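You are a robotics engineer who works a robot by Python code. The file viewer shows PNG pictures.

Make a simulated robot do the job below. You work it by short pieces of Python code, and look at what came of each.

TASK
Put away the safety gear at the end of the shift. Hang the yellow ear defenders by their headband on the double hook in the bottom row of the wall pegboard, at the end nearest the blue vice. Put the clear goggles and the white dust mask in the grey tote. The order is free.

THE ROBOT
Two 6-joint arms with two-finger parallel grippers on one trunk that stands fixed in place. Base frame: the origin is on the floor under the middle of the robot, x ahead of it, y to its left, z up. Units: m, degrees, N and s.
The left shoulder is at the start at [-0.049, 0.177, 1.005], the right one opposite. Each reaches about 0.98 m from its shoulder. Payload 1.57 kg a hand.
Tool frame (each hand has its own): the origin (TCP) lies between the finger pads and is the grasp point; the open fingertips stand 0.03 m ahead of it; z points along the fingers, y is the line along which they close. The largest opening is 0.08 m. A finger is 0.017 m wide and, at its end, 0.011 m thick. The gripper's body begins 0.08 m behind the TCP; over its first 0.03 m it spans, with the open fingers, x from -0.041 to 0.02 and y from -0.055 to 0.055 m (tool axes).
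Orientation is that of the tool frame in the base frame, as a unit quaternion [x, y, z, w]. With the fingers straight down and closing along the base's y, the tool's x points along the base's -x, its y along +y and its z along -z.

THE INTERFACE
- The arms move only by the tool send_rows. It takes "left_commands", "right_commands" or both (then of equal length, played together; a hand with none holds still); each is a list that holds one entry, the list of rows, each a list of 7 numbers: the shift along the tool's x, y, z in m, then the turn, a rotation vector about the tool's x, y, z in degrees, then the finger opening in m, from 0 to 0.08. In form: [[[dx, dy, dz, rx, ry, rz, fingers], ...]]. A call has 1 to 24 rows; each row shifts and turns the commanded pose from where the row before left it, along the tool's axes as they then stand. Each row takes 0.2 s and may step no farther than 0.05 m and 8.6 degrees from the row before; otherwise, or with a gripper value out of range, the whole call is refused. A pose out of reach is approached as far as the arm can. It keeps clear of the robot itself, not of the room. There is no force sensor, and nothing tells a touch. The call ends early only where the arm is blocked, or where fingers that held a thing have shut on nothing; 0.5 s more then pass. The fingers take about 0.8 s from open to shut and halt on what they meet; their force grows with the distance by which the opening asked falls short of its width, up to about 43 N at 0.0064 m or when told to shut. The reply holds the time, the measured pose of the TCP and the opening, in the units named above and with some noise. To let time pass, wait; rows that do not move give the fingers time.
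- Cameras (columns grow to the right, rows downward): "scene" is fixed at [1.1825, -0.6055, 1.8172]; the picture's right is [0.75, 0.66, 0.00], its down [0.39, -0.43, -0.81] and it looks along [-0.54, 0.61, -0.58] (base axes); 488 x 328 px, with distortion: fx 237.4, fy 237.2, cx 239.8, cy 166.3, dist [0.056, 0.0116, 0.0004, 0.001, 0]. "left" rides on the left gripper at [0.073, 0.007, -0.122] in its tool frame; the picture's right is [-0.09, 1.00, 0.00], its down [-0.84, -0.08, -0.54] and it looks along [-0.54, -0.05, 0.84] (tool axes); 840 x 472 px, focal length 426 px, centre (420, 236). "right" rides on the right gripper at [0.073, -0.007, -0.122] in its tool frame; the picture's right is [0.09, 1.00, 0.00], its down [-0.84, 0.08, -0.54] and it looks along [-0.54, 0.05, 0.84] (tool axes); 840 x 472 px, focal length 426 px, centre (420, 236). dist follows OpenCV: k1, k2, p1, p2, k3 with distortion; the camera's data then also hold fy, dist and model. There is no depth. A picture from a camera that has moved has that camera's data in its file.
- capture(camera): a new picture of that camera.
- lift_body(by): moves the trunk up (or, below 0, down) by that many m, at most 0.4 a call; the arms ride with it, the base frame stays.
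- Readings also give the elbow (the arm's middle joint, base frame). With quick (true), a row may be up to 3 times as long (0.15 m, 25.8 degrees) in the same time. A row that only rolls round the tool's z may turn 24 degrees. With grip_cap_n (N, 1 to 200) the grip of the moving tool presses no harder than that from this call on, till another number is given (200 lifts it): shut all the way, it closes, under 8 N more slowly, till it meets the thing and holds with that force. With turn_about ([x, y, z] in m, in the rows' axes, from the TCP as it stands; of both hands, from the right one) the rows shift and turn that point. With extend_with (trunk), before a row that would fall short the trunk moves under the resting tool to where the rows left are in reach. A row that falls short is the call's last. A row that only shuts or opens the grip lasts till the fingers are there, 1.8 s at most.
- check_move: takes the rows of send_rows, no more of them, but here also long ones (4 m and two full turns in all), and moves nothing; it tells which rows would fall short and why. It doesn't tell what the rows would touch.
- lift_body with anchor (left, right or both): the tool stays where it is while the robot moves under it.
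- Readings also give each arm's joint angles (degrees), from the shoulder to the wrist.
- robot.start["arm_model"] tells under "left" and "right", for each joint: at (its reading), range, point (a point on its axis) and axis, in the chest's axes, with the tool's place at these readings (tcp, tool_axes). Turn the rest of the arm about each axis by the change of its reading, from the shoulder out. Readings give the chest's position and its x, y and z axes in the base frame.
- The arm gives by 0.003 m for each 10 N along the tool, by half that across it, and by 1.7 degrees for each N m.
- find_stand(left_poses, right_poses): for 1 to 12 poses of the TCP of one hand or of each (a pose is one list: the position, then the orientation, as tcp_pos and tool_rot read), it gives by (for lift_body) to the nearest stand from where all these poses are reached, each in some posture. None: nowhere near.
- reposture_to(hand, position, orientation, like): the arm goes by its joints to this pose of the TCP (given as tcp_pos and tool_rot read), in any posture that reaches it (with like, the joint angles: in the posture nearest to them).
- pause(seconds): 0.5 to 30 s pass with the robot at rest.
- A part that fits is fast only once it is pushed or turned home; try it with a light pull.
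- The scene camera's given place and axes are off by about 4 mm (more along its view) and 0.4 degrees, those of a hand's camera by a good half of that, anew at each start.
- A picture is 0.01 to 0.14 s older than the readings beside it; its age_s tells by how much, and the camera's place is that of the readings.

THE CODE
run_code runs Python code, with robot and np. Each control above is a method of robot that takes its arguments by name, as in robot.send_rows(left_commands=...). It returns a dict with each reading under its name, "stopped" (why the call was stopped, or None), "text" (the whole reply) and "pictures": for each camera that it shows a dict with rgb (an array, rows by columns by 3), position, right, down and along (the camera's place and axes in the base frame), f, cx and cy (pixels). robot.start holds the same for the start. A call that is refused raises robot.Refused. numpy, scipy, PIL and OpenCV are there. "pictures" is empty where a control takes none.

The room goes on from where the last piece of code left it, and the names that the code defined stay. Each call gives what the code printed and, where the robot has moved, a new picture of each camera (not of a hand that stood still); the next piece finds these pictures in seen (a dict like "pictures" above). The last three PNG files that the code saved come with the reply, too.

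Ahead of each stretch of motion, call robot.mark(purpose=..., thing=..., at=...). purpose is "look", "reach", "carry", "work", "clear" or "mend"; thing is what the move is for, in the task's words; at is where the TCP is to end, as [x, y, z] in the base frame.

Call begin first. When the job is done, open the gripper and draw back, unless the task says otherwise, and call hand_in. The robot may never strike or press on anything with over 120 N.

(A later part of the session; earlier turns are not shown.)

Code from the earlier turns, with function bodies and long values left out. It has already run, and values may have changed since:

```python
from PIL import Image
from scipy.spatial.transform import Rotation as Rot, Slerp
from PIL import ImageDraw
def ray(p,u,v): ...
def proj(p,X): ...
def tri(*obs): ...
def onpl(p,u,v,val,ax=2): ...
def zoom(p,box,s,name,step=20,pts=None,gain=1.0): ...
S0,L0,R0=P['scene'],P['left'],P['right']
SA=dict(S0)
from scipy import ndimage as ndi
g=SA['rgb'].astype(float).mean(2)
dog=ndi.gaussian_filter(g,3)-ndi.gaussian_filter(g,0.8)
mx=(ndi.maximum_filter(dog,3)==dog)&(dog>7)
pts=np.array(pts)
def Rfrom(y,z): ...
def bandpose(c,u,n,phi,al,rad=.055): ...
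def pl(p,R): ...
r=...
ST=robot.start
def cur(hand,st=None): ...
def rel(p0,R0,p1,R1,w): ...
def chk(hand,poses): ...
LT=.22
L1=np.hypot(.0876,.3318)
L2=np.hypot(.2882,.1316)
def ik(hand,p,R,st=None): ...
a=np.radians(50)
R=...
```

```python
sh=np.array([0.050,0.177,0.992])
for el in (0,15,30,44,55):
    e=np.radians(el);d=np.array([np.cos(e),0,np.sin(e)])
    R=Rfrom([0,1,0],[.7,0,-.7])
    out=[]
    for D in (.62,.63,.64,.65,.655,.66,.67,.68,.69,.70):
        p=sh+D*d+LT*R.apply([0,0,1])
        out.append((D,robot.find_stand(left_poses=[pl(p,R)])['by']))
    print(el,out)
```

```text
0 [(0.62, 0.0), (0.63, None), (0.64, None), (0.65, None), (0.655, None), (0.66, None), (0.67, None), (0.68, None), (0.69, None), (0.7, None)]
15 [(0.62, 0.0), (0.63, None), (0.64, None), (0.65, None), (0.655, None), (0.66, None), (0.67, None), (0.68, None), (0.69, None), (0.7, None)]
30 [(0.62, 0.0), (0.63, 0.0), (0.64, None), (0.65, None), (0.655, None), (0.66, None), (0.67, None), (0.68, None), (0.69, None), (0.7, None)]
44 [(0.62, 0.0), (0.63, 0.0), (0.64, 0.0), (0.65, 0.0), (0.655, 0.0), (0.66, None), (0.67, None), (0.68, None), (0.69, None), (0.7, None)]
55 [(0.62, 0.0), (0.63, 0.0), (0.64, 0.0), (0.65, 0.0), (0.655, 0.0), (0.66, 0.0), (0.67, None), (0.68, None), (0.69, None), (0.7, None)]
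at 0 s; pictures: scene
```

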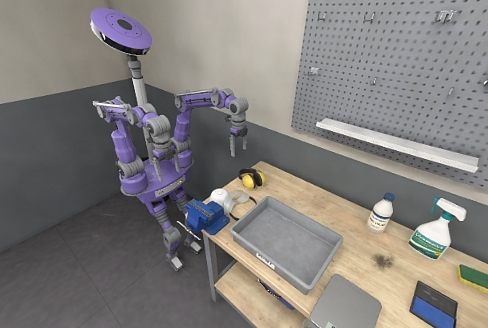

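```python
p,R=cur('left')
def totool(X,hand='left',st=None):
    p,R=cur(hand,st);return R.inv().apply(np.array(X)-p).round(4)
zoom(L0,(500,130,790,390),4,'a.png',gain=1.8)
for u,v in [(524,147),(524,186),(600,354),(630,352),(531,147)]: print((u,v),totool(onpl(L0,u,v,p[1]+.04,1)))
for u,v in [(315,166),(323,200),(257,375),(210,378)]: print((u,v),totool(onpl(L0,u,v,p[1]-.04,1)))
box=[[x,y,z] for x in (-.041,.02) for y in (-.055,.055) for z in (-.08,-.11)]+[[.073,.007,-.122],[0,0,0],[0,0,-.22],[0,.04,.03],[0,-.04,.03]]
zoom(SA,(215,88,265,165),14,'b.png',step=10,pts=p+R.apply(box),gain=1.3)
p,R=cur('right')
zoom(SA,(135,108,195,188),14,'c.png',step=10,pts=p+R.apply(box),gain=1.3)
```

```text
(524, 147) [0.0124 0.04   0.0298]
(524, 186) [-0.0025  0.04    0.0269]
(600, 354) [-0.0036  0.04   -0.0564]
(630, 352) [ 0.0092  0.04   -0.0673]
(531, 147) [0.0166 0.04   0.0188]
(315, 166) [ 0.0119 -0.04    0.0301]
(323, 200) [-0.0028 -0.04    0.0298]
(257, 375) [-0.005  -0.04   -0.0551]
(210, 378) [ 0.0108 -0.04   -0.0686]
at 0 s; pictures: a.png, b.png, c.png
```

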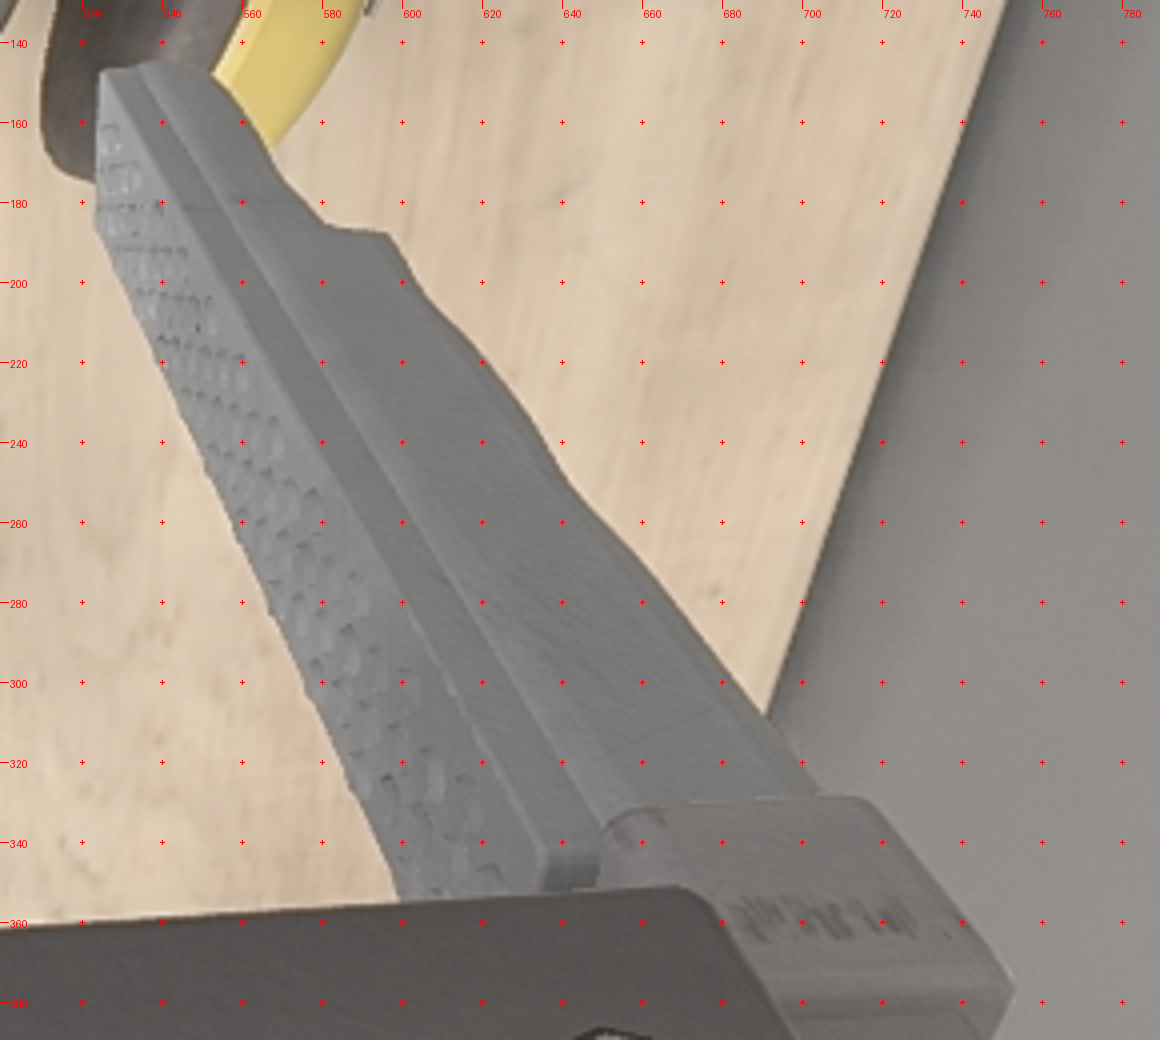

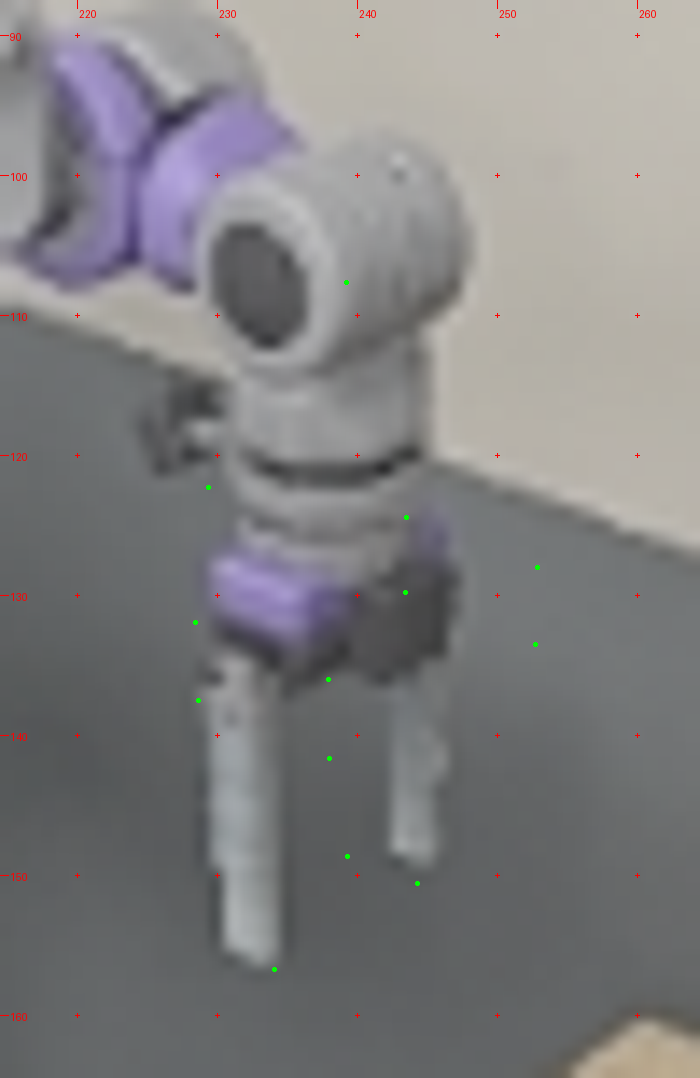

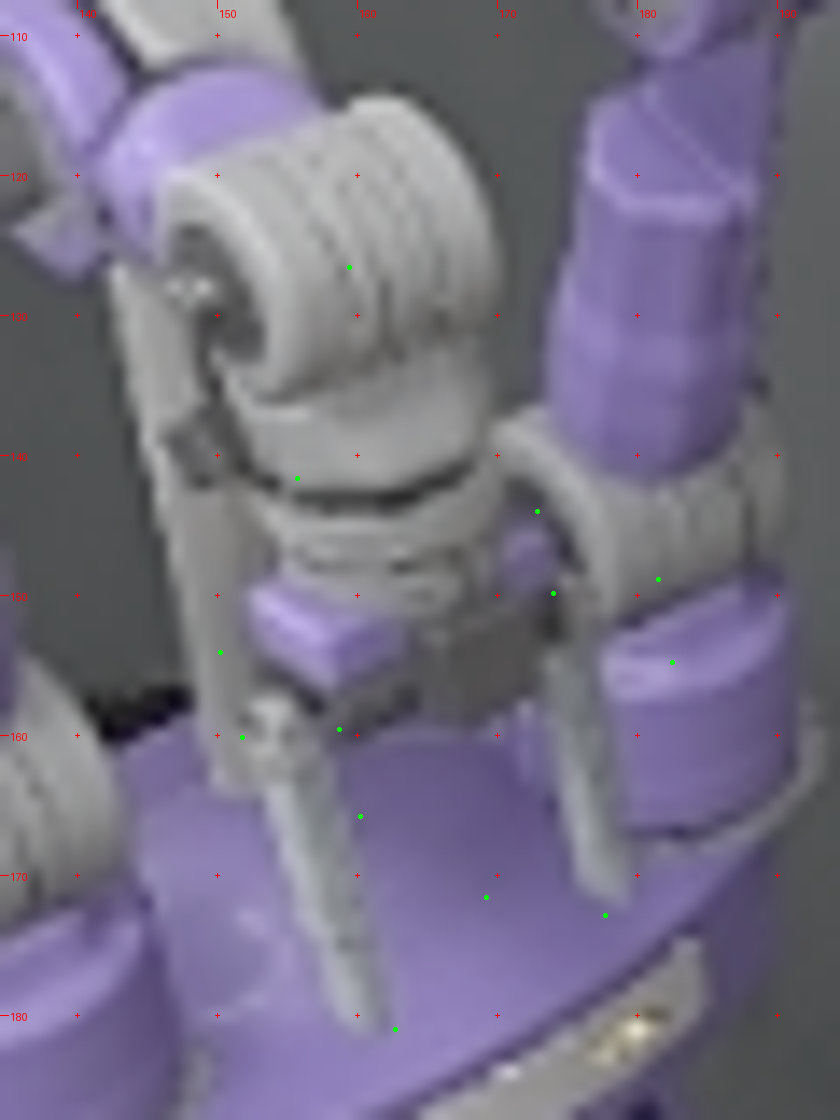

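```python
p,R=cur('right')
for u,v in [(526,169),(518,206)]: print((u,v),totool(onpl(R0,u,v,p[1]+.04,1),'right'))
for u,v in [(312,152),(313,189)]: print((u,v),totool(onpl(R0,u,v,p[1]-.04,1),'right'))
p,R=cur('left')
for u,v in [(162,384),(672,352),(735,470),(85,470)]: print((u,v),totool(onpl(L0,u,v,p[0]-.02,0)))
uB=np.array([-.922,.386,0]);cB=np.array([.451,.292,.936])
for phi in (40,45,50,55,60):
    for al in (40,45,50,55):
        pb,Rb=bandpose(cB,uB,[0,0,-1],phi,al,.052)
        pw,Rw=bandpose([.664,.43,1.485+.025],[0,0,1],[0,1,0],phi,al,.052)
        off=np.array([-.004,0,-.012])
        print(phi,al,ik('left',pb+Rb.apply(off),Rb),ik('left',pw+Rw.apply(off),Rw))
```

```text
(526, 169) [0.0073 0.04   0.0363]
(518, 206) [-0.0087  0.04    0.0348]
(312, 152) [ 0.0146 -0.04    0.0175]
(313, 189) [ 0.0011 -0.04    0.0163]
(162, 384) [ 0.02   -0.0411 -0.0771]
(672, 352) [ 0.02    0.0406 -0.077 ]
(735, 470) [ 0.02    0.0391 -0.0952]
(85, 470) [ 0.02   -0.0447 -0.091 ]
40 40 (np.float64(0.4151), array([ -5.5,  17.6, 119.7,  37.5,  98.5,  67.5])) (np.float64(0.6565), array([  8.9,  32.4,  44.2, 124.5,  56.8, 119.5]))
40 45 (np.float64(0.4169), array([ -7. ,  19.8, 121.6,  42. , 101.4,  67.1])) (np.float64(0.6434), array([ 10.7,  25.8,  51.5, 130.7,  53.1, 115. ]))
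40 50 (np.float64(0.4188), array([ -8.4,  22.2, 123.6,  46.5, 104.3,  67.1])) (np.float64(0.632), array([ 12.6,  22.2,  55.7, 137.7,  49.8, 109.6]))
40 55 (np.float64(0.4208), array([ -9.6,  24.8, 125.7,  51.1, 107.1,  67.6])) (np.float64(0.6226), array([ 14.7,  19.9,  58.7, 145.5,  47.1, 103.2]))
45 40 (np.float64(0.4285), array([ -5.3,  19.4, 118.6,  36.2, 101.3,  63.6])) (np.float64(0.6516), array([  8.8,  30.4,  48.7, 126.2,  59.8, 114.8]))
45 45 (np.float64(0.4315), array([ -6.7,  21.8, 120.3,  40.5, 104.4,  63.5])) (np.float64(0.6385), array([ 10.5,  25.4,  54.7, 132.3,  56.5, 110.7]))
45 50 (np.float64(0.4345), array([ -8. ,  24.3, 122.1,  44.9, 107.5,  63.8])) (np.float64(0.6271), array([ 12.4,  22.3,  58.6, 139. ,  53.6, 105.7]))
45 55 (np.float64(0.4375), array([ -9.2,  26.9, 124. ,  49.4, 110.5,  64.5])) (np.float64(0.6176), array([ 14.4,  20.2,  61.5, 146.4,  51.3,  99.9]))
50 40 (np.float64(0.4417), array([ -5. ,  21.3, 117.4,  34.7, 103.9,  59.7])) (np.float64(0.6482), array([  8.6,  30. ,  51.7, 127.5,  62.9, 110.4]))
50 45 (np.float64(0.4459), array([ -6.3,  23.8, 118.9,  38.9, 107.3,  59.8])) (np.float64(0.6352), array([ 10.3,  25.6,  57.2, 133.5,  60. , 106.6]))
50 50 (np.float64(0.4499), array([ -7.5,  26.4, 120.5,  43.1, 110.5,  60.3])) (np.float64(0.6239), array([ 12.1,  22.9,  61. , 140. ,  57.5, 102.1]))
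50 55 (np.float64(0.4537), array([ -8.6,  29. , 122.2,  47.6, 113.7,  61.3])) (np.float64(0.6146), array([ 14.1,  21.1,  63.9, 147. ,  55.5,  97. ]))
55 40 (np.float64(0.4548), array([ -4.5,  23.2, 116.2,  33. , 106.4,  55.8])) (np.float64(0.6462), array([  8.5,  30.4,  53.9, 128.6,  66. , 106.2]))
55 45 (np.float64(0.46), array([ -5.8,  25.8, 117.5,  37. , 109.9,  56.1])) (np.float64(0.6335), array([ 10.1,  26.5,  59.1, 134.5,  63.6, 102.7]))
55 50 (np.float64(0.4649), array([ -6.9,  28.4, 118.9,  41.2, 113.4,  56.8])) (np.float64(0.6226), array([ 11.9,  24. ,  62.8, 140.7,  61.4,  98.7]))
55 55 (np.float64(0.4696), array([ -7.8,  31.1, 120.4,  45.5, 116.7,  58. ])) (np.float64(0.6135), array([ 13.7,  22.4,  65.7, 147.2,  59.8,  94.2]))
60 40 (np.float64(0.4675), array([ -4. ,  25. , 114.9,  31.2, 108.7,  51.8])) (np.float64(0.6457), array([  8.3,  31.4,  55.3, 129.4,  69.3, 102.2]))
60 45 (np.float64(0.4737), array([ -5.2,  27.7, 116.1,  35. , 112.4,  52.3])) (np.float64(0.6335), array([  9.9,  27.9,  60.4, 135.1,  67.2,  99.1]))
60 50 (np.float64(0.4795), array([ -6.2,  30.4, 117.3,  39. , 116.1,  53.2])) (np.float64(0.623), array([ 11.6,  25.6,  64.2, 141.1,  65.4,  95.5]))
60 55 (np.float64(0.4849), array([ -7. ,  33.1, 118.6,  43.2, 119.6,  54.6])) (np.float64(0.6144), array([ 13.4,  24.2,  67.1, 147.3,  64. ,  91.5]))
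at 0 s; pictures: none, as the robot has not moved
```

```python
from scipy.interpolate import PchipInterpolator, CubicSpline
from scipy.spatial.transform import RotationSpline
CMD={h:list(cur(h))+[.08] for h in ('left','right')}
def path(hand,wps,v=.035,w=6.5,start=None):
    # wps: list of (p,R,width); smooth path, eased at both ends
    W=[tuple(start or CMD[hand])]+list(wps)
    Ps=np.array([a[0] for a in W],float);Rs=Rot.concatenate([a[1] for a in W]);Ws=np.array([a[2] for a in W])
    d=[max(np.linalg.norm(Ps[i+1]-Ps[i])/v,np.degrees((Rs[i].inv()*Rs[i+1]).magnitude())/w,.3) for i in range(len(W)-1)]
    T=np.r_[0,np.cumsum(d)]
    fp=PchipInterpolator(T,Ps);fw=PchipInterpolator(T,Ws)
    Q=Rs.as_quat()
    for i in range(1,len(Q)):
        if Q[i]@Q[i-1]<0: Q[i]*=-1
    fq=PchipInterpolator(T,Q)
    tt=np.linspace(0,T[-1],600);pp=fp(tt);rr=Rot.from_quat(fq(tt))
    ds=np.maximum(np.maximum(np.linalg.norm(np.diff(pp,axis=0),axis=1)/v,np.degrees((rr[:-1].inv()*rr[1:]).magnitude())/w),1e-6)
    s=np.r_[0,np.cumsum(ds)]
    n=max(2,int(np.ceil(s[-1]+1.6)))
    sp=np.minimum(1,np.minimum((np.arange(n)+1)/2.5,(n-np.arange(n))/2.5));cs=np.cumsum(sp)/sp.sum()*s[-1]
    ts=np.interp(cs,s,tt)
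    return [(fp(t),Rot.from_quat(fq(t)),float(np.clip(fw(t),0,.08))) for t in ts]
def rows_of(hand,poses):
    p,R,_=CMD[hand];rows=[]
    for q,Q,w in poses:
        rows.append(rel(p,R,q,Q,w));p,R=q,Q
    return rows
def report(hand):
    p,R=cur(hand);c=CMD[hand]
    print(hand,'t',ST['t'],'tcp',p,'err mm',((p-c[0])*1000).round(1),'rot err',(R*c[1].inv()).as_rotvec(degrees=True).round(2),'w',ST[hand+'_width'],'j',ST[hand+'_joint angles'],'chest',ST['chest position'],'stopped',ST['stopped'])
def go(hand,poses,**kw):
    global ST
    for i in range(0,len(poses),24):
        part=poses[i:i+24]
        ST=robot.send_rows(**{hand+'_commands':[rows_of(hand,part)]},**kw)
        CMD[hand]=list(part[-1])
        report(hand)
        if ST['stopped']:
            print(ST['text']);CMD[hand]=list(cur(hand))+[part[-1][2]];return False
    return True
def show(hand,poses,k=2):
    for q in poses[::k]+[poses[-1]]: print(q[0].round(3),*ik(hand,q[0],q[1]))
PHI,AL=55,42
off=np.array([-.004,0,-.012])
pb,Rb=bandpose(cB,uB,[0,0,-1],PHI,AL,.052);pb=pb+Rb.apply(off)
pre=pb+Rb.apply([0,0,-.02])+[0,0,.055]
A=path('left',[(pre,Rb,.04)]);print(len(A));show('left',A)
print(robot.check_move(left_commands=[rows_of('left',A+[(pb,Rb,.04)])])['text'])
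pw,Rw=bandpose([.664,.43,1.485+.025],[0,0,1],[0,1,0],PHI,AL,.052);pw=pw+Rw.apply(off)
B=path('left',[(pb+[0,0,.12],Rb,0),(pw+[-.02,-.12,0],Rw,0),(pw,Rw,0)],start=(pb,Rb,0));show('left',B)
for dz in (0,.01,.02,.03):
    print(dz,ik('left',pw+[0,0,dz],Rw)[0],robot.check_move(left_commands=[rows_of('left',[A[-1],(pb,Rb,.04)]+B[::2]+[(pw+[0,0,dz],Rw,0)])])['text'])
```

```text
13
[0.482 0.179 1.176] 0.5941 [-0.  14.9 66.6  0.8 83.8  1.8]
[0.471 0.19  1.148] 0.5828 [-0.5 15.7 71.8  4.7 89.5  9.8]
[0.46  0.202 1.119] 0.5683 [-1.5 16.7 77.9  9.9 95.3 18.7]
[0.449 0.213 1.09 ] 0.5507 [ -2.7  17.5  84.5  15.9 100.2  28. ]
[0.438 0.225 1.061] 0.5294 [ -4.1  18.3  91.8  22.5 104.3  37.8]
[0.427 0.236 1.031] 0.504 [ -5.5  19.2  99.8  29.7 107.3  48.2]
[0.42  0.244 1.012] 0.4867 [ -6.3  19.9 105.   34.3 108.5  54.7]
[0.42  0.244 1.012] 0.4867 [ -6.3  19.9 105.   34.3 108.5  54.7]
every row is in reach
[0.413 0.255 0.956] 0.4604 [ -5.1  23.  114.6  34.6 107.8  55.8]
[0.413 0.255 1.017] 0.481 [ -5.2  18.3 104.8  34.6 107.9  55.7]
[0.414 0.255 1.085] 0.5118 [ -5.4  15.2  93.6  35.  108.1  55.9]
[0.422 0.256 1.152] 0.5498 [ -7.   16.2  83.5  40.1 110.3  58.5]
[0.438 0.258 1.218] 0.5855 [ -9.4  19.9  74.9  49.9 113.6  64.6]
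[0.456 0.26  1.275] 0.6082 [-11.6  23.6  69.3  62.2 115.8  73.4]
[0.473 0.263 1.323] 0.6179 [-13.1  25.4  66.6  74.8 115.6  83.1]
[0.49  0.266 1.366] 0.619 [-13.8  25.4  66.   87.  112.8  92.7]
[0.509 0.269 1.405] 0.6149 [-13.6  23.8  66.5  98.1 107.4 101.3]
[0.528 0.274 1.444] 0.6093 [-12.5  21.6  66.8 108.   99.7 108.1]
[0.55  0.281 1.483] 0.6066 [-10.2  19.5  66.  117.   90.  112.7]
[0.58  0.293 1.522] 0.6141 [ -6.1  19.6  62.6 125.8  78.5 114.4]
[0.606 0.35  1.531] 0.6298 [  1.   24.2  59.  128.8  71.2 110.5]
[0.613 0.41  1.531] 0.6384 [  7.7  27.5  56.9 130.5  66.1 105.9]
[0.615 0.424 1.531] 0.6409 [  9.1  28.6  56.2 130.9  65.  104.9]
0 0.6409 every row is in reach
0.01 0.6475 every row is in reach
0.02 0.6541 every row is in reach
0.03 0.6609 every row is in reach
at 0 s; pictures: scene
```

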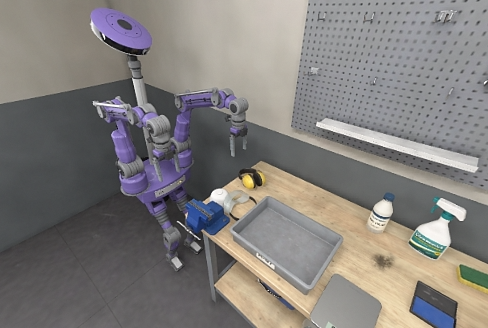

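```python
PHI,AL=55,44
pb,Rb=bandpose(cB,uB,[0,0,-1],PHI,AL,.052);pb=pb+Rb.apply(off)
pre=pb+Rb.apply([0,0,-.01])+[0,0,.06]
robot.mark(purpose='reach',thing='yellow ear defenders',at=pb.round(3).tolist())
go('left',path('left',[(pre,Rb,.04)]))
```

```text
left t 3.0 tcp [0.4168 0.2467 1.0101] err mm [ 0.  -2.2  1. ] rot err [0.22 0.12 0.26] w 0.04 j [-6.4, 20.5, 0.0, 106.2, -36.1, 110.0, -55.1] chest [-0.0778, 0.0002, 1.0087] stopped None
at 3 s; pictures: scene, left
```

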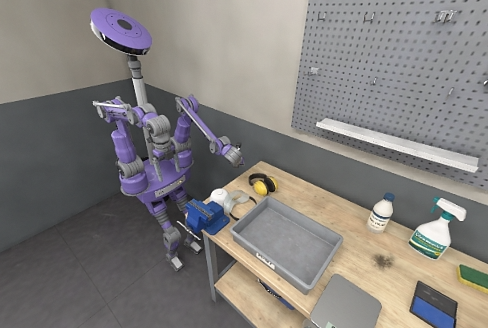

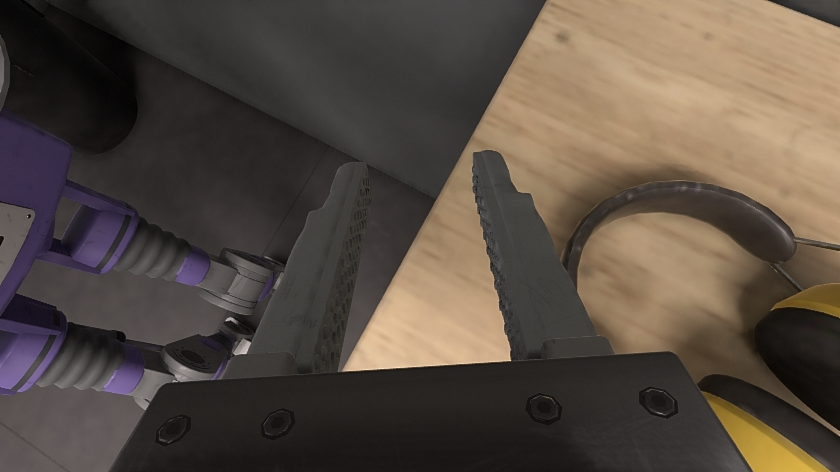

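```python
L1p=seen['left'];S1=seen['scene']
print({k:v for k,v in L1p.items() if k!='rgb'})
circ=[cB+.055*(uB*np.cos(a)+np.cross([0,0,-1],uB)*np.sin(a)) for a in np.radians(np.arange(-110,111,10))]
zoom(L1p,(520,150,840,440),4,'a.png',gain=1.8,pts=circ+[[.398,y,.9] for y in np.arange(.2,.5,.02)])
zoom(S1,(215,135,290,205),14,'b.png',step=10,pts=circ,gain=1.3)
print([onpl(L1p,u,v,.9) for u,v in [(548,0),(345,368),(765,0),(839,25)]])
print(tri((L0,613,52),(L1p,794,240)),tri((L0,597,57),(L1p,773,264)))
```

```text
{'position': array([0.4384, 0.2242, 1.149 ]), 'right': array([ 0.8753,  0.4793, -0.0639]), 'down': array([ 0.4604, -0.8665, -0.1931]), 'along': array([-0.1479,  0.1396, -0.9791]), 'f': 425.5, 'cx': 420.0, 'cy': 236.0, 'age_s': 0.096}
[array([0.3993, 0.4378, 0.9   ]), array([0.3998, 0.1724, 0.9   ]), array([0.521 , 0.4961, 0.9   ]), array([0.5662, 0.4982, 0.9   ])]
(array([0.4468, 0.2429, 1.1335]), [[-27.8, 8.8], [70.0, -243.4]]) (array([0.4469, 0.2392, 1.1338]), [[-21.4, 5.3], [70.2, -194.1]])
at 3 s; pictures: a.png, b.png
```

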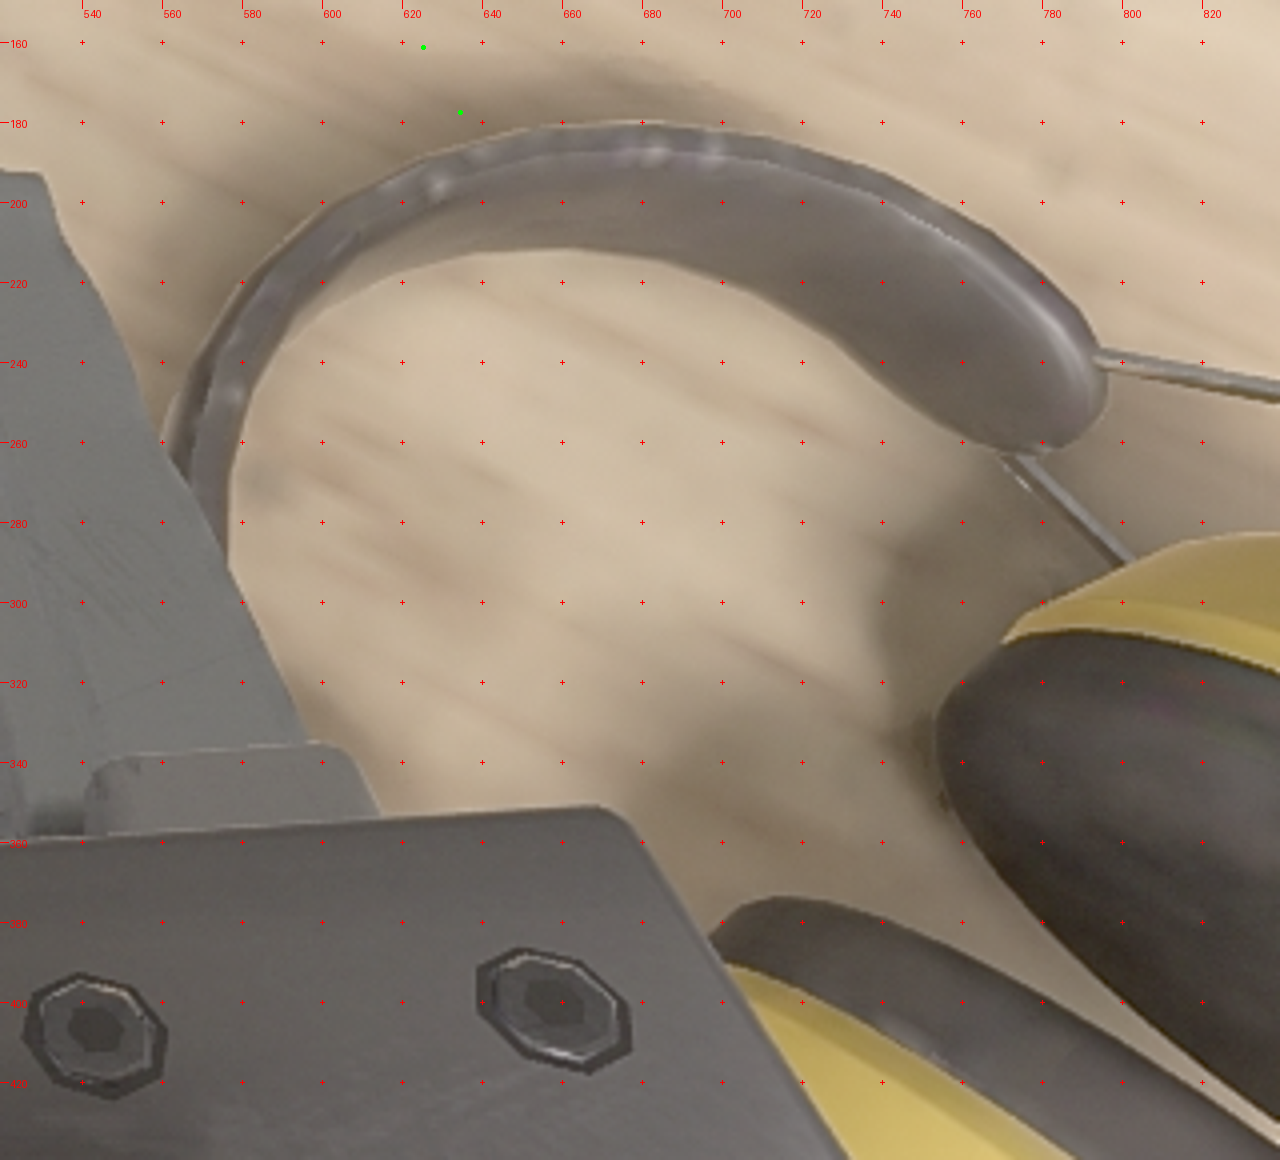

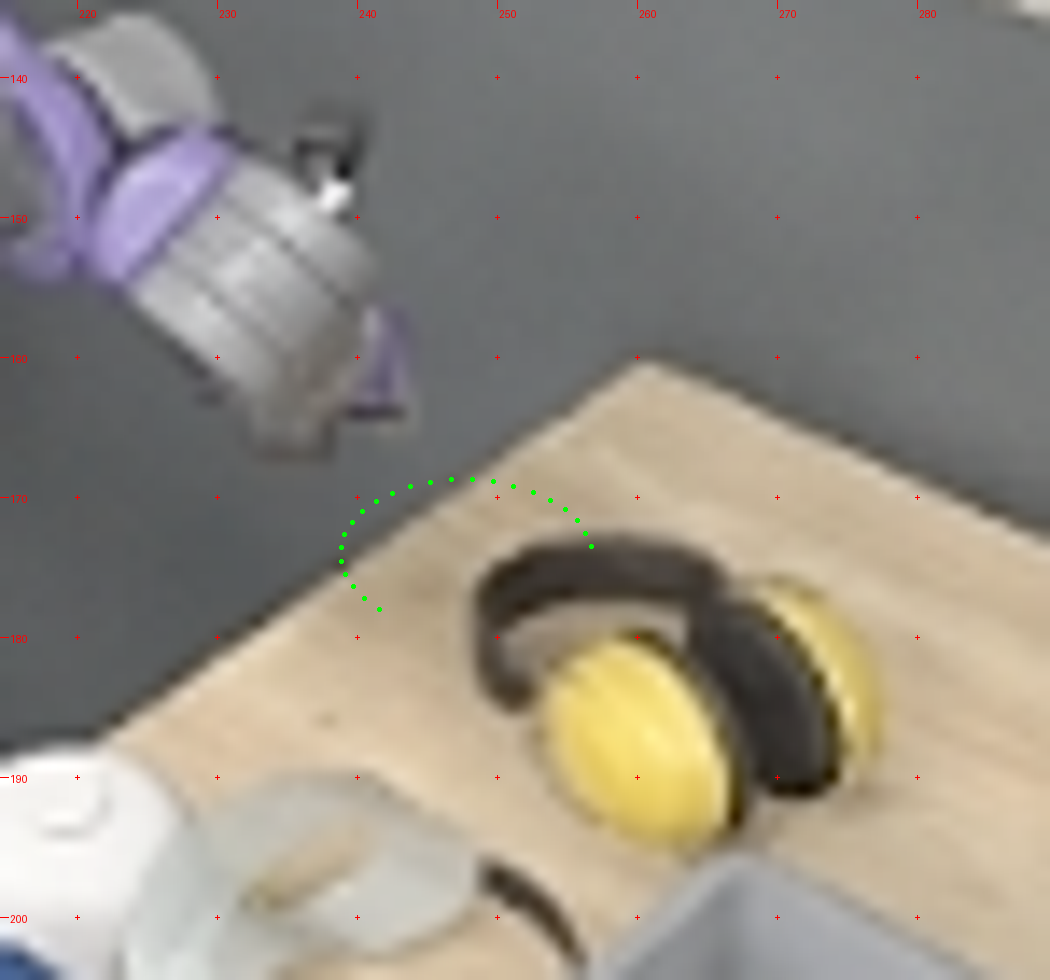

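```python
def cap(c,n=1):
    ps=[robot.capture(camera=c)['pictures'][c] for i in range(n)]
    p=dict(ps[-1]);p['rgb']=np.mean([q['rgb'].astype(float) for q in ps],0).astype(np.uint8)
    for k in ('position','right','down','along'): p[k]=np.mean([q[k] for q in ps],0)
    return p
S1=cap('scene',5);L1q=cap('left',5);R1=cap('right',3)
print(np.abs(L1q['rgb'].astype(float)-L1p['rgb']).mean())
zoom(L1q,(420,100,840,472),3,'a.png',gain=1.8)
zoom(R1,(500,70,840,472),3,'b.png',gain=1.3)
zoom(S1,(235,160,290,205),20,'c.png',step=5,gain=1.3)
for z in (.91,.92,.93,.94,.95): print(z,[onpl(L1q,u,v,z)[:2] for u,v in [(794,239),(773,264)]],[onpl(L0,u,v,z)[:2] for u,v in [(613,52),(597,57)]])
```

```text
10.036637409200969
0.91 [array([0.5825, 0.3522]), array([0.5777, 0.3341])] [array([0.49  , 0.3436]), array([0.4928, 0.3304])]
0.92 [array([0.5765, 0.3468]), array([0.5719, 0.3295])] [array([0.488 , 0.3395]), array([0.4907, 0.3267])]
0.93 [array([0.5705, 0.3415]), array([0.5661, 0.3249])] [array([0.4859, 0.3355]), array([0.4886, 0.3229])]
0.94 [array([0.5645, 0.3361]), array([0.5603, 0.3203])] [array([0.4839, 0.3314]), array([0.4865, 0.3192])]
0.95 [array([0.5584, 0.3308]), array([0.5544, 0.3157])] [array([0.4819, 0.3274]), array([0.4844, 0.3155])]
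at 3 s; pictures: a.png, b.png, c.png
```

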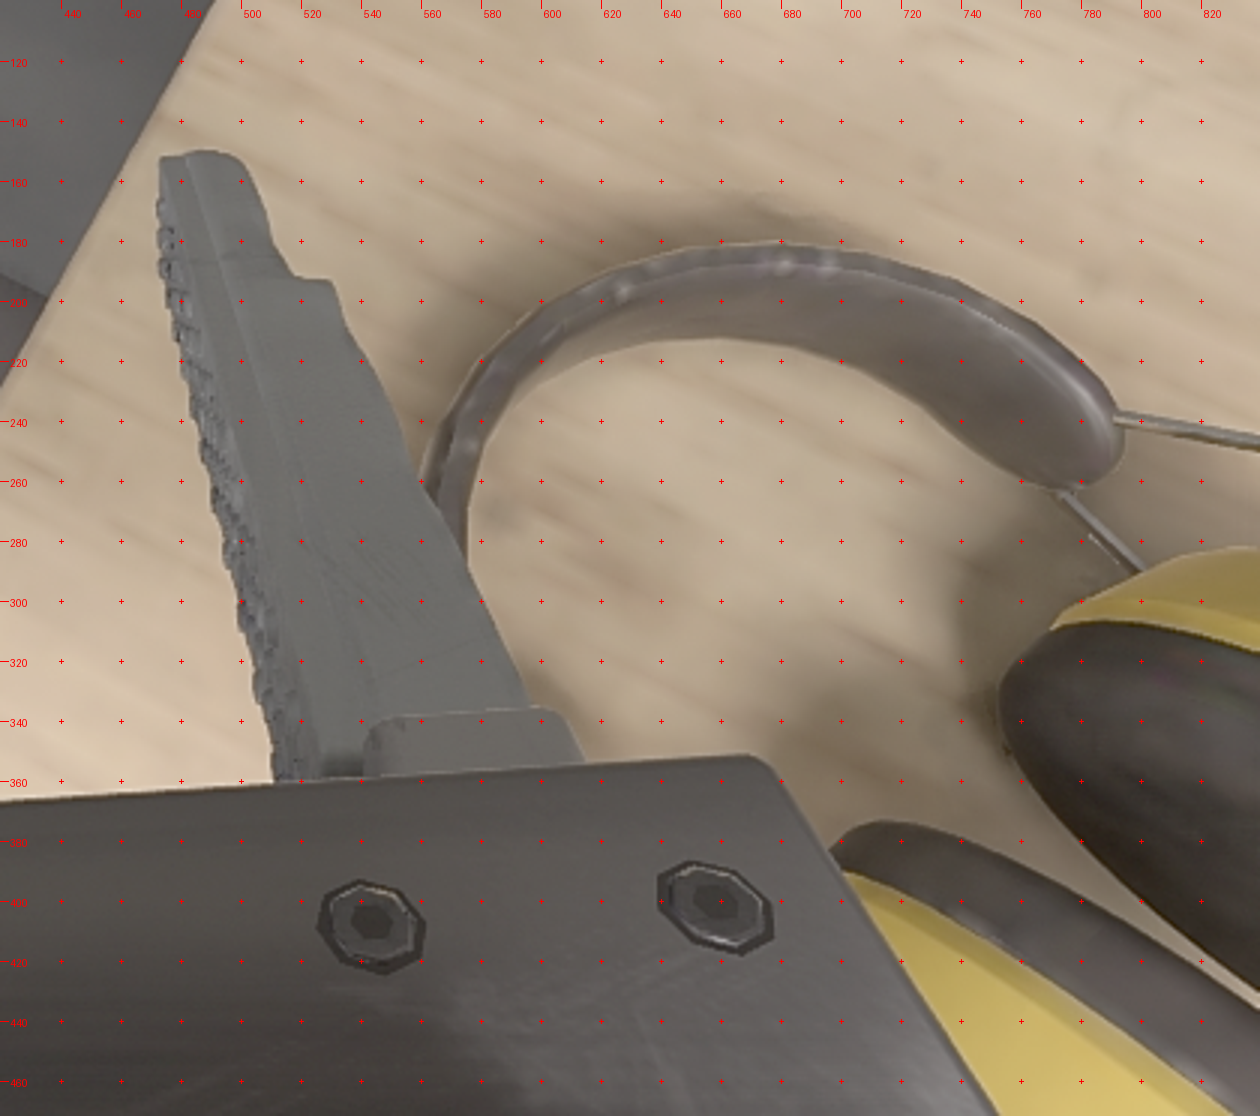

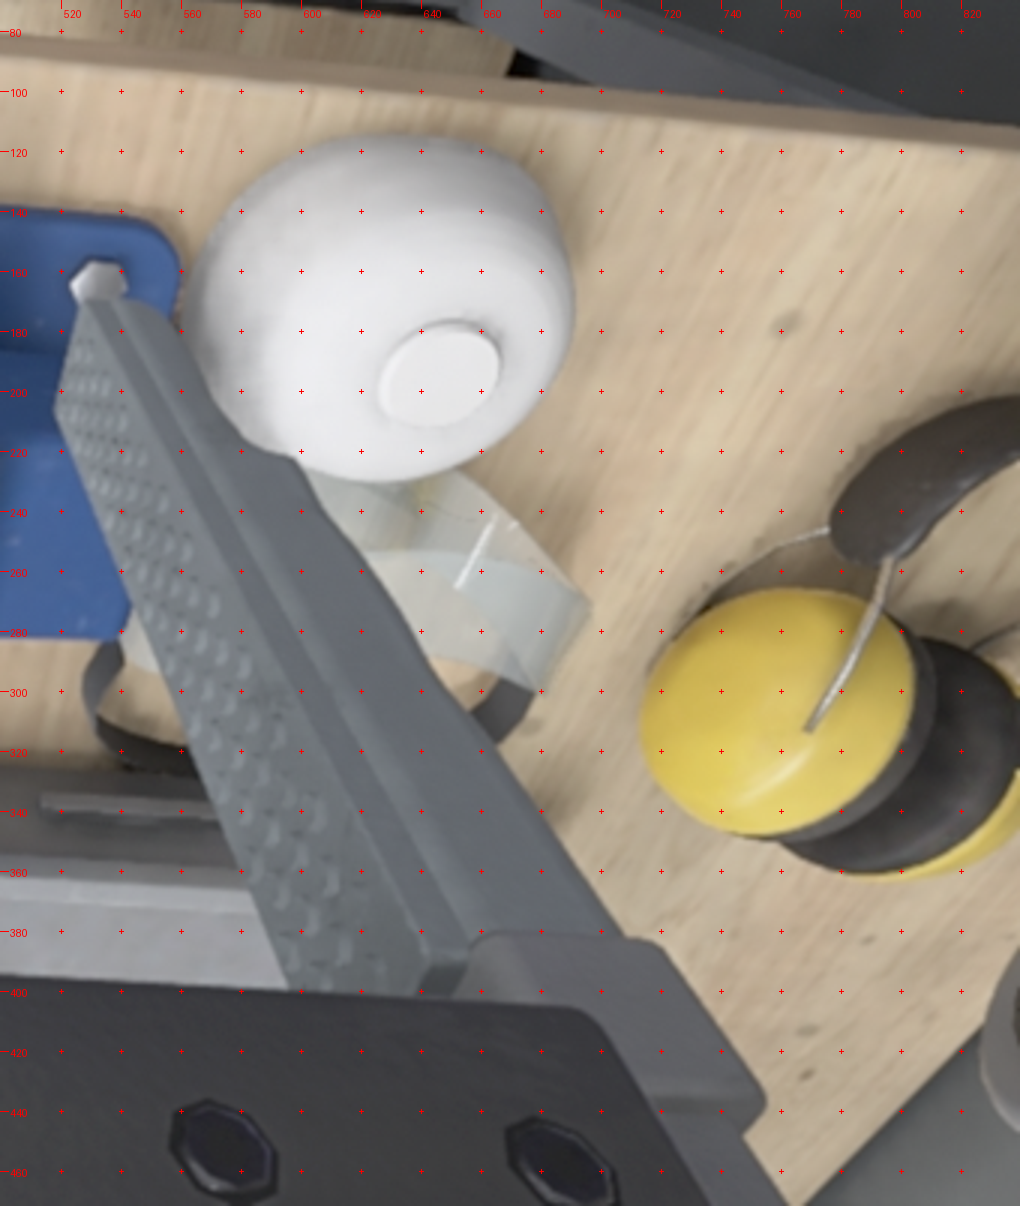

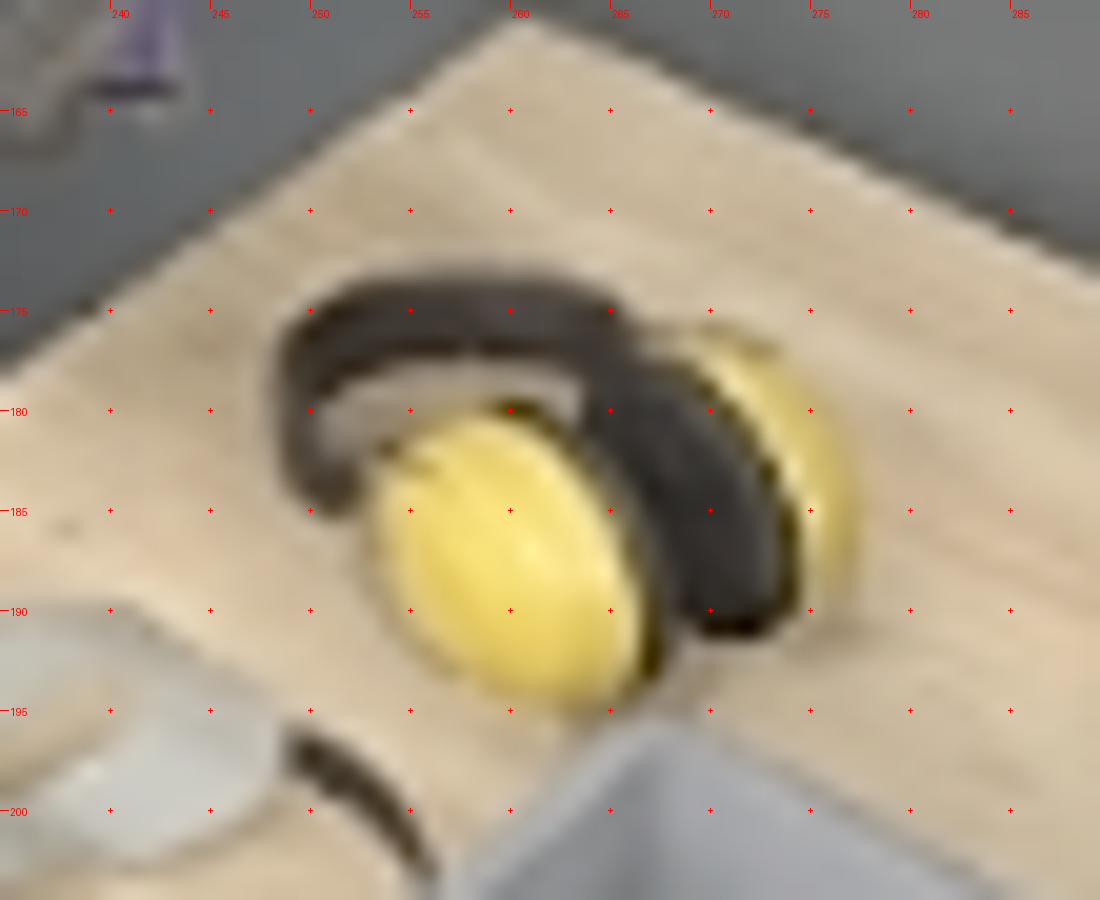

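```python
from scipy.optimize import least_squares
def blob(p,u,v,r=8,dark=True):
    g=p['rgb'].astype(float).mean(2)
    for i in range(3):
        u0,v0=int(round(u)),int(round(v));a=g[max(v0-r,0):v0+r+1,u0-r:u0+r+1];a=ndi.gaussian_filter(a,.8)
        w=(np.median(a)-a) if dark else (a-np.median(a));w=np.clip(w-.4*w.max(),0,None)
        yy,xx=np.mgrid[max(v0-r,0):max(v0-r,0)+a.shape[0],u0-r:u0+r+1];u,v=(w*xx).sum()/w.sum(),(w*yy).sum()/w.sum()
    return round(u,1),round(v,1)
def sheet(items,name,r=24,s=6,gain=1.6):
    n=len(items);cols=4;W=2*r*s;im=Image.new('RGB',(cols*W,((n+cols-1)//cols)*W))
    for i,(p,u,v) in enumerate(items):
        u0,v0=int(round(u)),int(round(v))
        a=Image.fromarray((255*(p['rgb']/255.)**(1/gain)).astype(np.uint8)).crop((u0-r,v0-r,u0+r,v0+r)).resize((W,W),Image.BICUBIC)
        d=ImageDraw.Draw(a);X=(u-u0+r+.5)*s;Y=(v-v0+r+.5)*s;d.ellipse([X-2,Y-2,X+2,Y+2],fill=(255,0,0));d.text((3,3),f'{u},{v}',fill=(0,255,0))
        im.paste(a,((i%cols)*W,(i//cols)*W))
    im.save(name)
sheet([(L0,173,430),(L0,278,424),(L0,544,408),(L0,658,402),(R0,162,434),(R0,287,439),(R0,574,452),(R0,687,457),
 (L0,315,166),(L0,323,200),(L0,524,147),(L0,523,186),(R0,312,152),(R0,313,189),(R0,526,169),(R0,518,206)],'a.png')
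print(blob(L0,430,31,12),blob(R1,762,177),blob(SA,238,186,3),blob(L0,435,218,10),blob(R0,677,311,6))
```

```text
(np.float64(431.0), np.float64(31.5)) (np.float64(762.0), np.float64(178.0)) (np.float64(242.9), np.float64(183.6)) (np.float64(426.8), np.float64(234.4)) (np.float64(663.0), np.float64(309.8))
at 3 s; pictures: a.png
```

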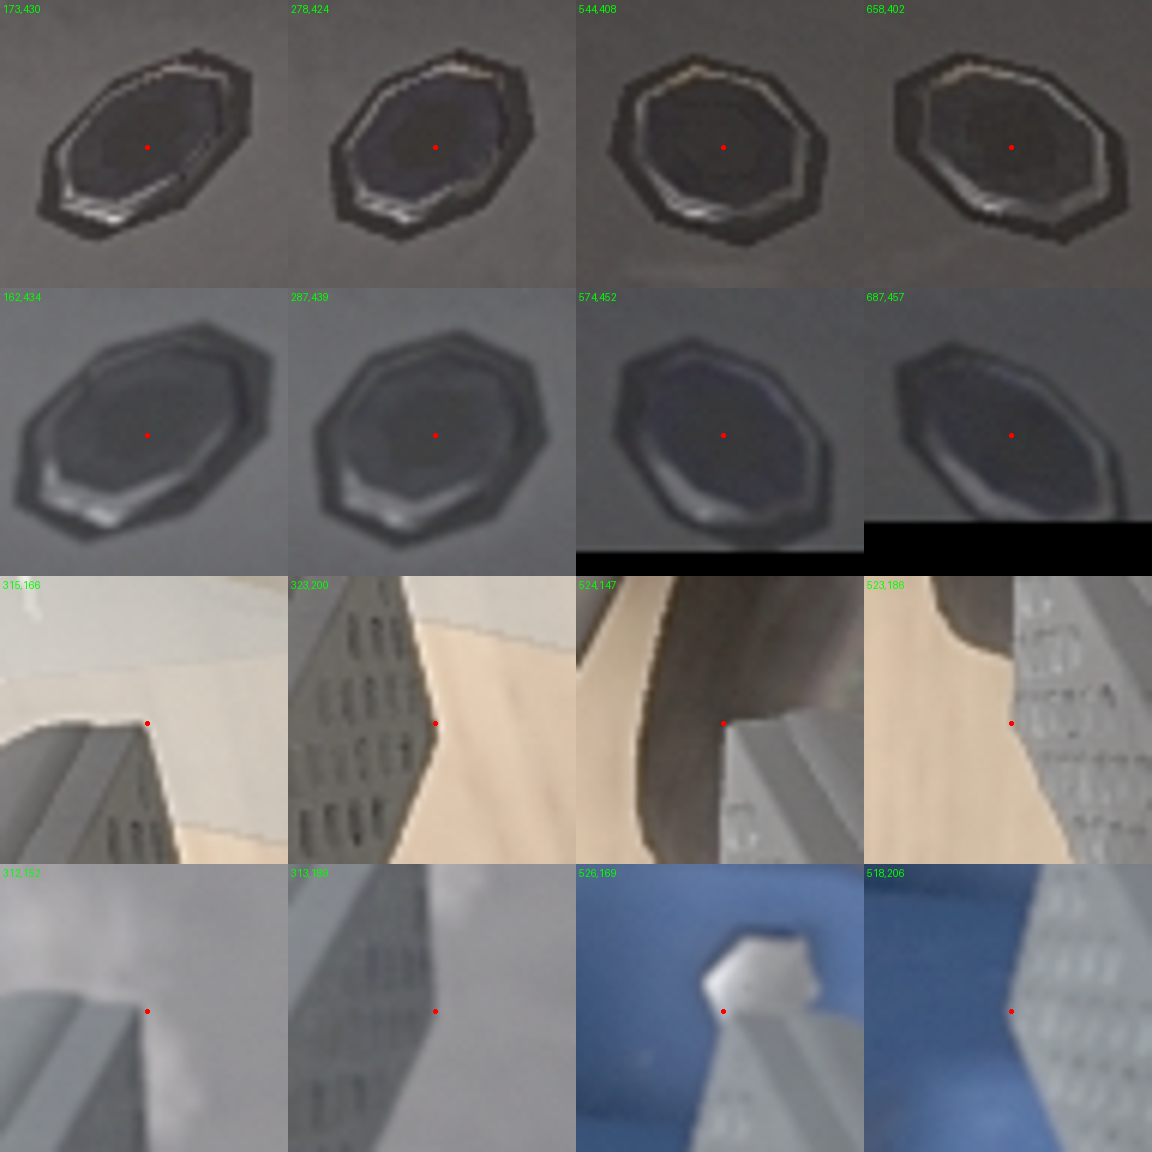

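```python
def corr(p,e):
    q=dict(p);M=np.c_[p['right'],p['down'],p['along']];M=Rot.from_matrix(M).as_matrix()
    q['position']=np.array(p['position'])+M@e[:3];M=M@Rot.from_rotvec(e[3:6]).as_matrix()
    q['right'],q['down'],q['along']=M.T;return q
def toolcam(p,hand,st):
    t,R=cur(hand,st);q=dict(p);q['position']=R.inv().apply(p['position']-t)
    for k in ('right','down','along'): q[k]=R.inv().apply(p[k])
    return q
TL=toolcam(L0,'left',robot.start);TR=toolcam(R0,'right',robot.start);TL1=toolcam(L1q,'left',ST)
for q in (TL,TL1,TR): print([np.round(q[k],4) for k in ('position','right','down','along')])
# nominal, mirrored mounts
def nom(s):
    q=dict(f=425.5,cx=420.,cy=236.,position=np.array([.0733,.0072*s,-.1217]))
    M=Rot.from_matrix(np.c_[[-.0914*s,.9958,0],[-.8368,-.077*s,-.5422],[-.54,-.0493*s,.8403]]).as_matrix();q['right'],q['down'],q['along']=M.T;return q
NL,NR=nom(1),nom(-1)
def camat(N,t,R,rgb=None):
    q=dict(N);q['position']=np.array(t)+R.apply(N['position']);q['rgb']=rgb
    for k in ('right','down','along'): q[k]=R.apply(N[k])
    return q
rs=[robot.capture(camera='right') for i in range(6)]
print([r.get('right_tcp_pos') for r in rs],[r.get('left_tcp_pos') for r in rs],CMD['left'][0])
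print([r['pictures']['right']['position'] for r in rs])
```

```text
[array([ 0.0741,  0.0063, -0.1227]), array([-9.110e-02,  9.958e-01, -6.000e-04]), array([-0.8374, -0.0769, -0.5412]), array([-0.539 , -0.0487,  0.8409])]
[array([ 0.075 ,  0.0062, -0.121 ]), array([-9.240e-02,  9.957e-01, -3.000e-04]), array([-0.8353, -0.0777, -0.5443]), array([-0.542 , -0.05  ,  0.8389])]
[array([ 0.0726, -0.0083, -0.1201]), array([9.170e-02, 9.958e-01, 1.000e-04]), array([-0.8361,  0.0771, -0.5432]), array([-0.541 ,  0.0498,  0.8396])]
[None, None, None, None, None, None] [None, None, None, None, None, None] [0.41675606 0.24888926 1.00905102]
[array([ 0.3071, -0.1844,  1.3007]), array([ 0.3071, -0.1844,  1.3007]), array([ 0.3071, -0.1844,  1.3007]), array([ 0.3071, -0.1844,  1.3007]), array([ 0.3071, -0.1844,  1.3007]), array([ 0.3071, -0.1844,  1.3007])]
at 3 s; pictures: none, as the robot has not moved
```

```python
poseL0=(np.array([.4841,.177,1.1821]),Rot.from_quat([0,1,0,0]));poseR0=(np.array([.380,-.1763,1.1807]),Rot.from_quat([0,1,0,0]))
tt,RR=cur('left');poseL1=((tt*2+CMD['left'][0])/3,RR)
fingL={(0,-1):(314.5,166),(1,-1):(323.5,202),(0,1):(524.5,147.3),(1,1):(523,186)}
fingR={(0,-1):(311,151.2),(1,-1):(313,189),(0,1):(526,169),(1,1):(517.7,206)}
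scrL=[(172.6,429.4),(277.4,423.5),(543.4,408.2),(658,401.8)];scrR=[(161.5,433.3),(286.2,439.5),(574,452.7),(687,458)]
feats=[ # (on bench?, obs)
 (1,[('L',poseL0,430.5,31.3),('R',poseR0,762,178),('S',None,237.8,185.9)]),
 (1,[('L',poseL0,435,218),('R',poseR0,677,311.5)]),
 (0,[('L',poseL0,236.5,66),('R',poseR0,646,195),('S',None,219.2,191.6)]),
 (0,[('L',poseL0,463,89),('R',poseR0,817,245)]),
 (1,[('L',poseL0,175,264),('S',None,226.8,242.8)]),
]
def cams(x): return dict(L=corr(NL,x[:6]),R=corr(NR,x[6:12]),S=corr(S0,x[12:18]))
def getc(C,k,pose): return C['S'] if k=='S' else camat(C[k],*pose)
def res(x):
    C=cams(x);xa,xb,sx,sy1,sy2,sz,zb,zt,ex,ey=x[18:28];r=[]
    r+=list(x[:3]/.0018)+list(x[3:6]/.0035)+list(x[6:9]/.0018)+list(x[9:12]/.0035)+list(x[12:15]/[.004,.004,.008])+list(x[15:18]/.007)
    r+=[(sx-.02)/.0005,(zt-.03)/.0007,(zb-.9)/.003]
    for k,F,Sx in (('L',fingL,scrL),('R',fingR,scrR)):
        for (i,s),uv in F.items(): r+=list((proj(C[k],[(xa,xb)[i],.04*s,zt])-uv)/.8)
        for y,uv in zip((-sy1,-sy2,sy2,sy1),Sx): r+=list((proj(C[k],[sx,y,sz])-uv)/.6)
    for j,(b,ob) in enumerate(feats):
        X=x[28+3*j:31+3*j]
        if b: r.append((X[2]-zb)/.0002)
        for k,pose,u,v in ob: r+=list((proj(getc(C,k,pose),X)-[u,v])/(.3 if k=='S' else 1.))
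    def op(p,u,v):
        o,d=ray(p,u,v);return o+d*(zb-o[2])/d[2]
    for k,pose,u,v in [('L',poseL1,548,0),('L',poseL1,343,370),('R',poseR0,560,90.5),('R',poseR0,800,112.5)]: r.append((op(getc(C,k,pose),u,v)[0]-ex)/.002)
    r+=list((proj(C['S'],[ex,ey,zb])-[260.6,160])/.6)
    for k,pose,u,v in [('L',poseL1,765,0),('L',poseL0,795,0),('L',poseL0,693,305)]: r.append((op(getc(C,k,pose),u,v)[1]-ey)/.002)
    for pose,s,uv in ((poseL0,1,(244.1,148.8)),(poseL0,-1,(232.5,155.8)),(poseR0,1,(177.7,171.3)),(poseR0,-1,(160.4,180.5))):
        r+=list((proj(C['S'],pose[0]+pose[1].apply([(xa+xb)/2,s*.044,zt-.001]))-uv)/.5)
    return np.array(r)
x0=np.r_[np.zeros(18),.012,-.003,.02,.035,.02,-.087,.9,.03,.397,.497,np.concatenate([tri(*[(getc(cams(np.zeros(18)),k,po),u,v) for k,po,u,v in ob])[0] for b,ob in feats])]
sol=least_squares(res,x0,x_scale=.002);print(sol.cost,len(sol.fun));print(sol.x[:18].reshape(3,6).round(4),sol.x[18:28].round(4),sol.x[28:].reshape(-1,3).round(4));print(sol.fun.round(1))
CAL=cams(sol.x)
def cal(k,p,pose=None):
    q=dict(getc(CAL,k,pose));q['rgb']=p['rgb'];return q
cL1,cR1,cS1=cal('L',L1q,poseL1),cal('R',R1,poseR0),cal('S',S1)
cL0,cS0=cal('L',L0,poseL0),cal('S',SA)
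```

```text
15.567366213526345 97
[[-0.0006  0.0015 -0.0001 -0.0017 -0.0011  0.0013]
 [ 0.0006 -0.0004  0.0044 -0.0021  0.0037  0.0037]
 [ 0.0014 -0.002   0.0043 -0.008   0.0011  0.0055]] [ 0.0096 -0.0062  0.0201  0.0334  0.0183 -0.087   0.8988  0.0297  0.3988
  0.494 ] [[ 0.4642  0.1881  0.8988]
 [ 0.6516  0.1779  0.8988]
 [ 0.4663  0.037   0.9598]
 [ 0.4971  0.2084  0.9713]
 [ 0.6866 -0.1351  0.8988]]
[-0.3  0.8 -0.  -0.5 -0.3  0.4  0.3 -0.2  2.4 -0.6  1.1  1.1  0.4 -0.5
  0.5 -1.1  0.2  0.8  0.1 -0.4 -0.4  0.7  0.1  0.4  0.1 -0.3  0.5 -0.4
 -0.6 -0.1  0.  -0.  -0.1 -0.1  0.1  0.1 -0.1  0.2 -0.3  0.2  0.8  0.5
 -0.3 -0.4 -0.5 -0.1  0.1  0.1 -0.4  0.1  0.2 -0.3  0.2  0.2  0.4  0.
  0.1 -0.3 -0.2  1.7  0.   0.1  0.  -0.2 -0.1 -0.1 -0.3  0.4  0.5 -0.2
  0.8 -0.   0.2  0.1 -0.2 -0.1 -0.4  0.4  0.2 -0.6  1.1  1.1 -1.  -1.2
 -0.2  0.3  0.2 -0.5  0.2 -0.2 -0.8  0.5 -1.1 -0.6 -0.5  0.9 -0.7]
at 3 s; pictures: none, as the robot has not moved
```

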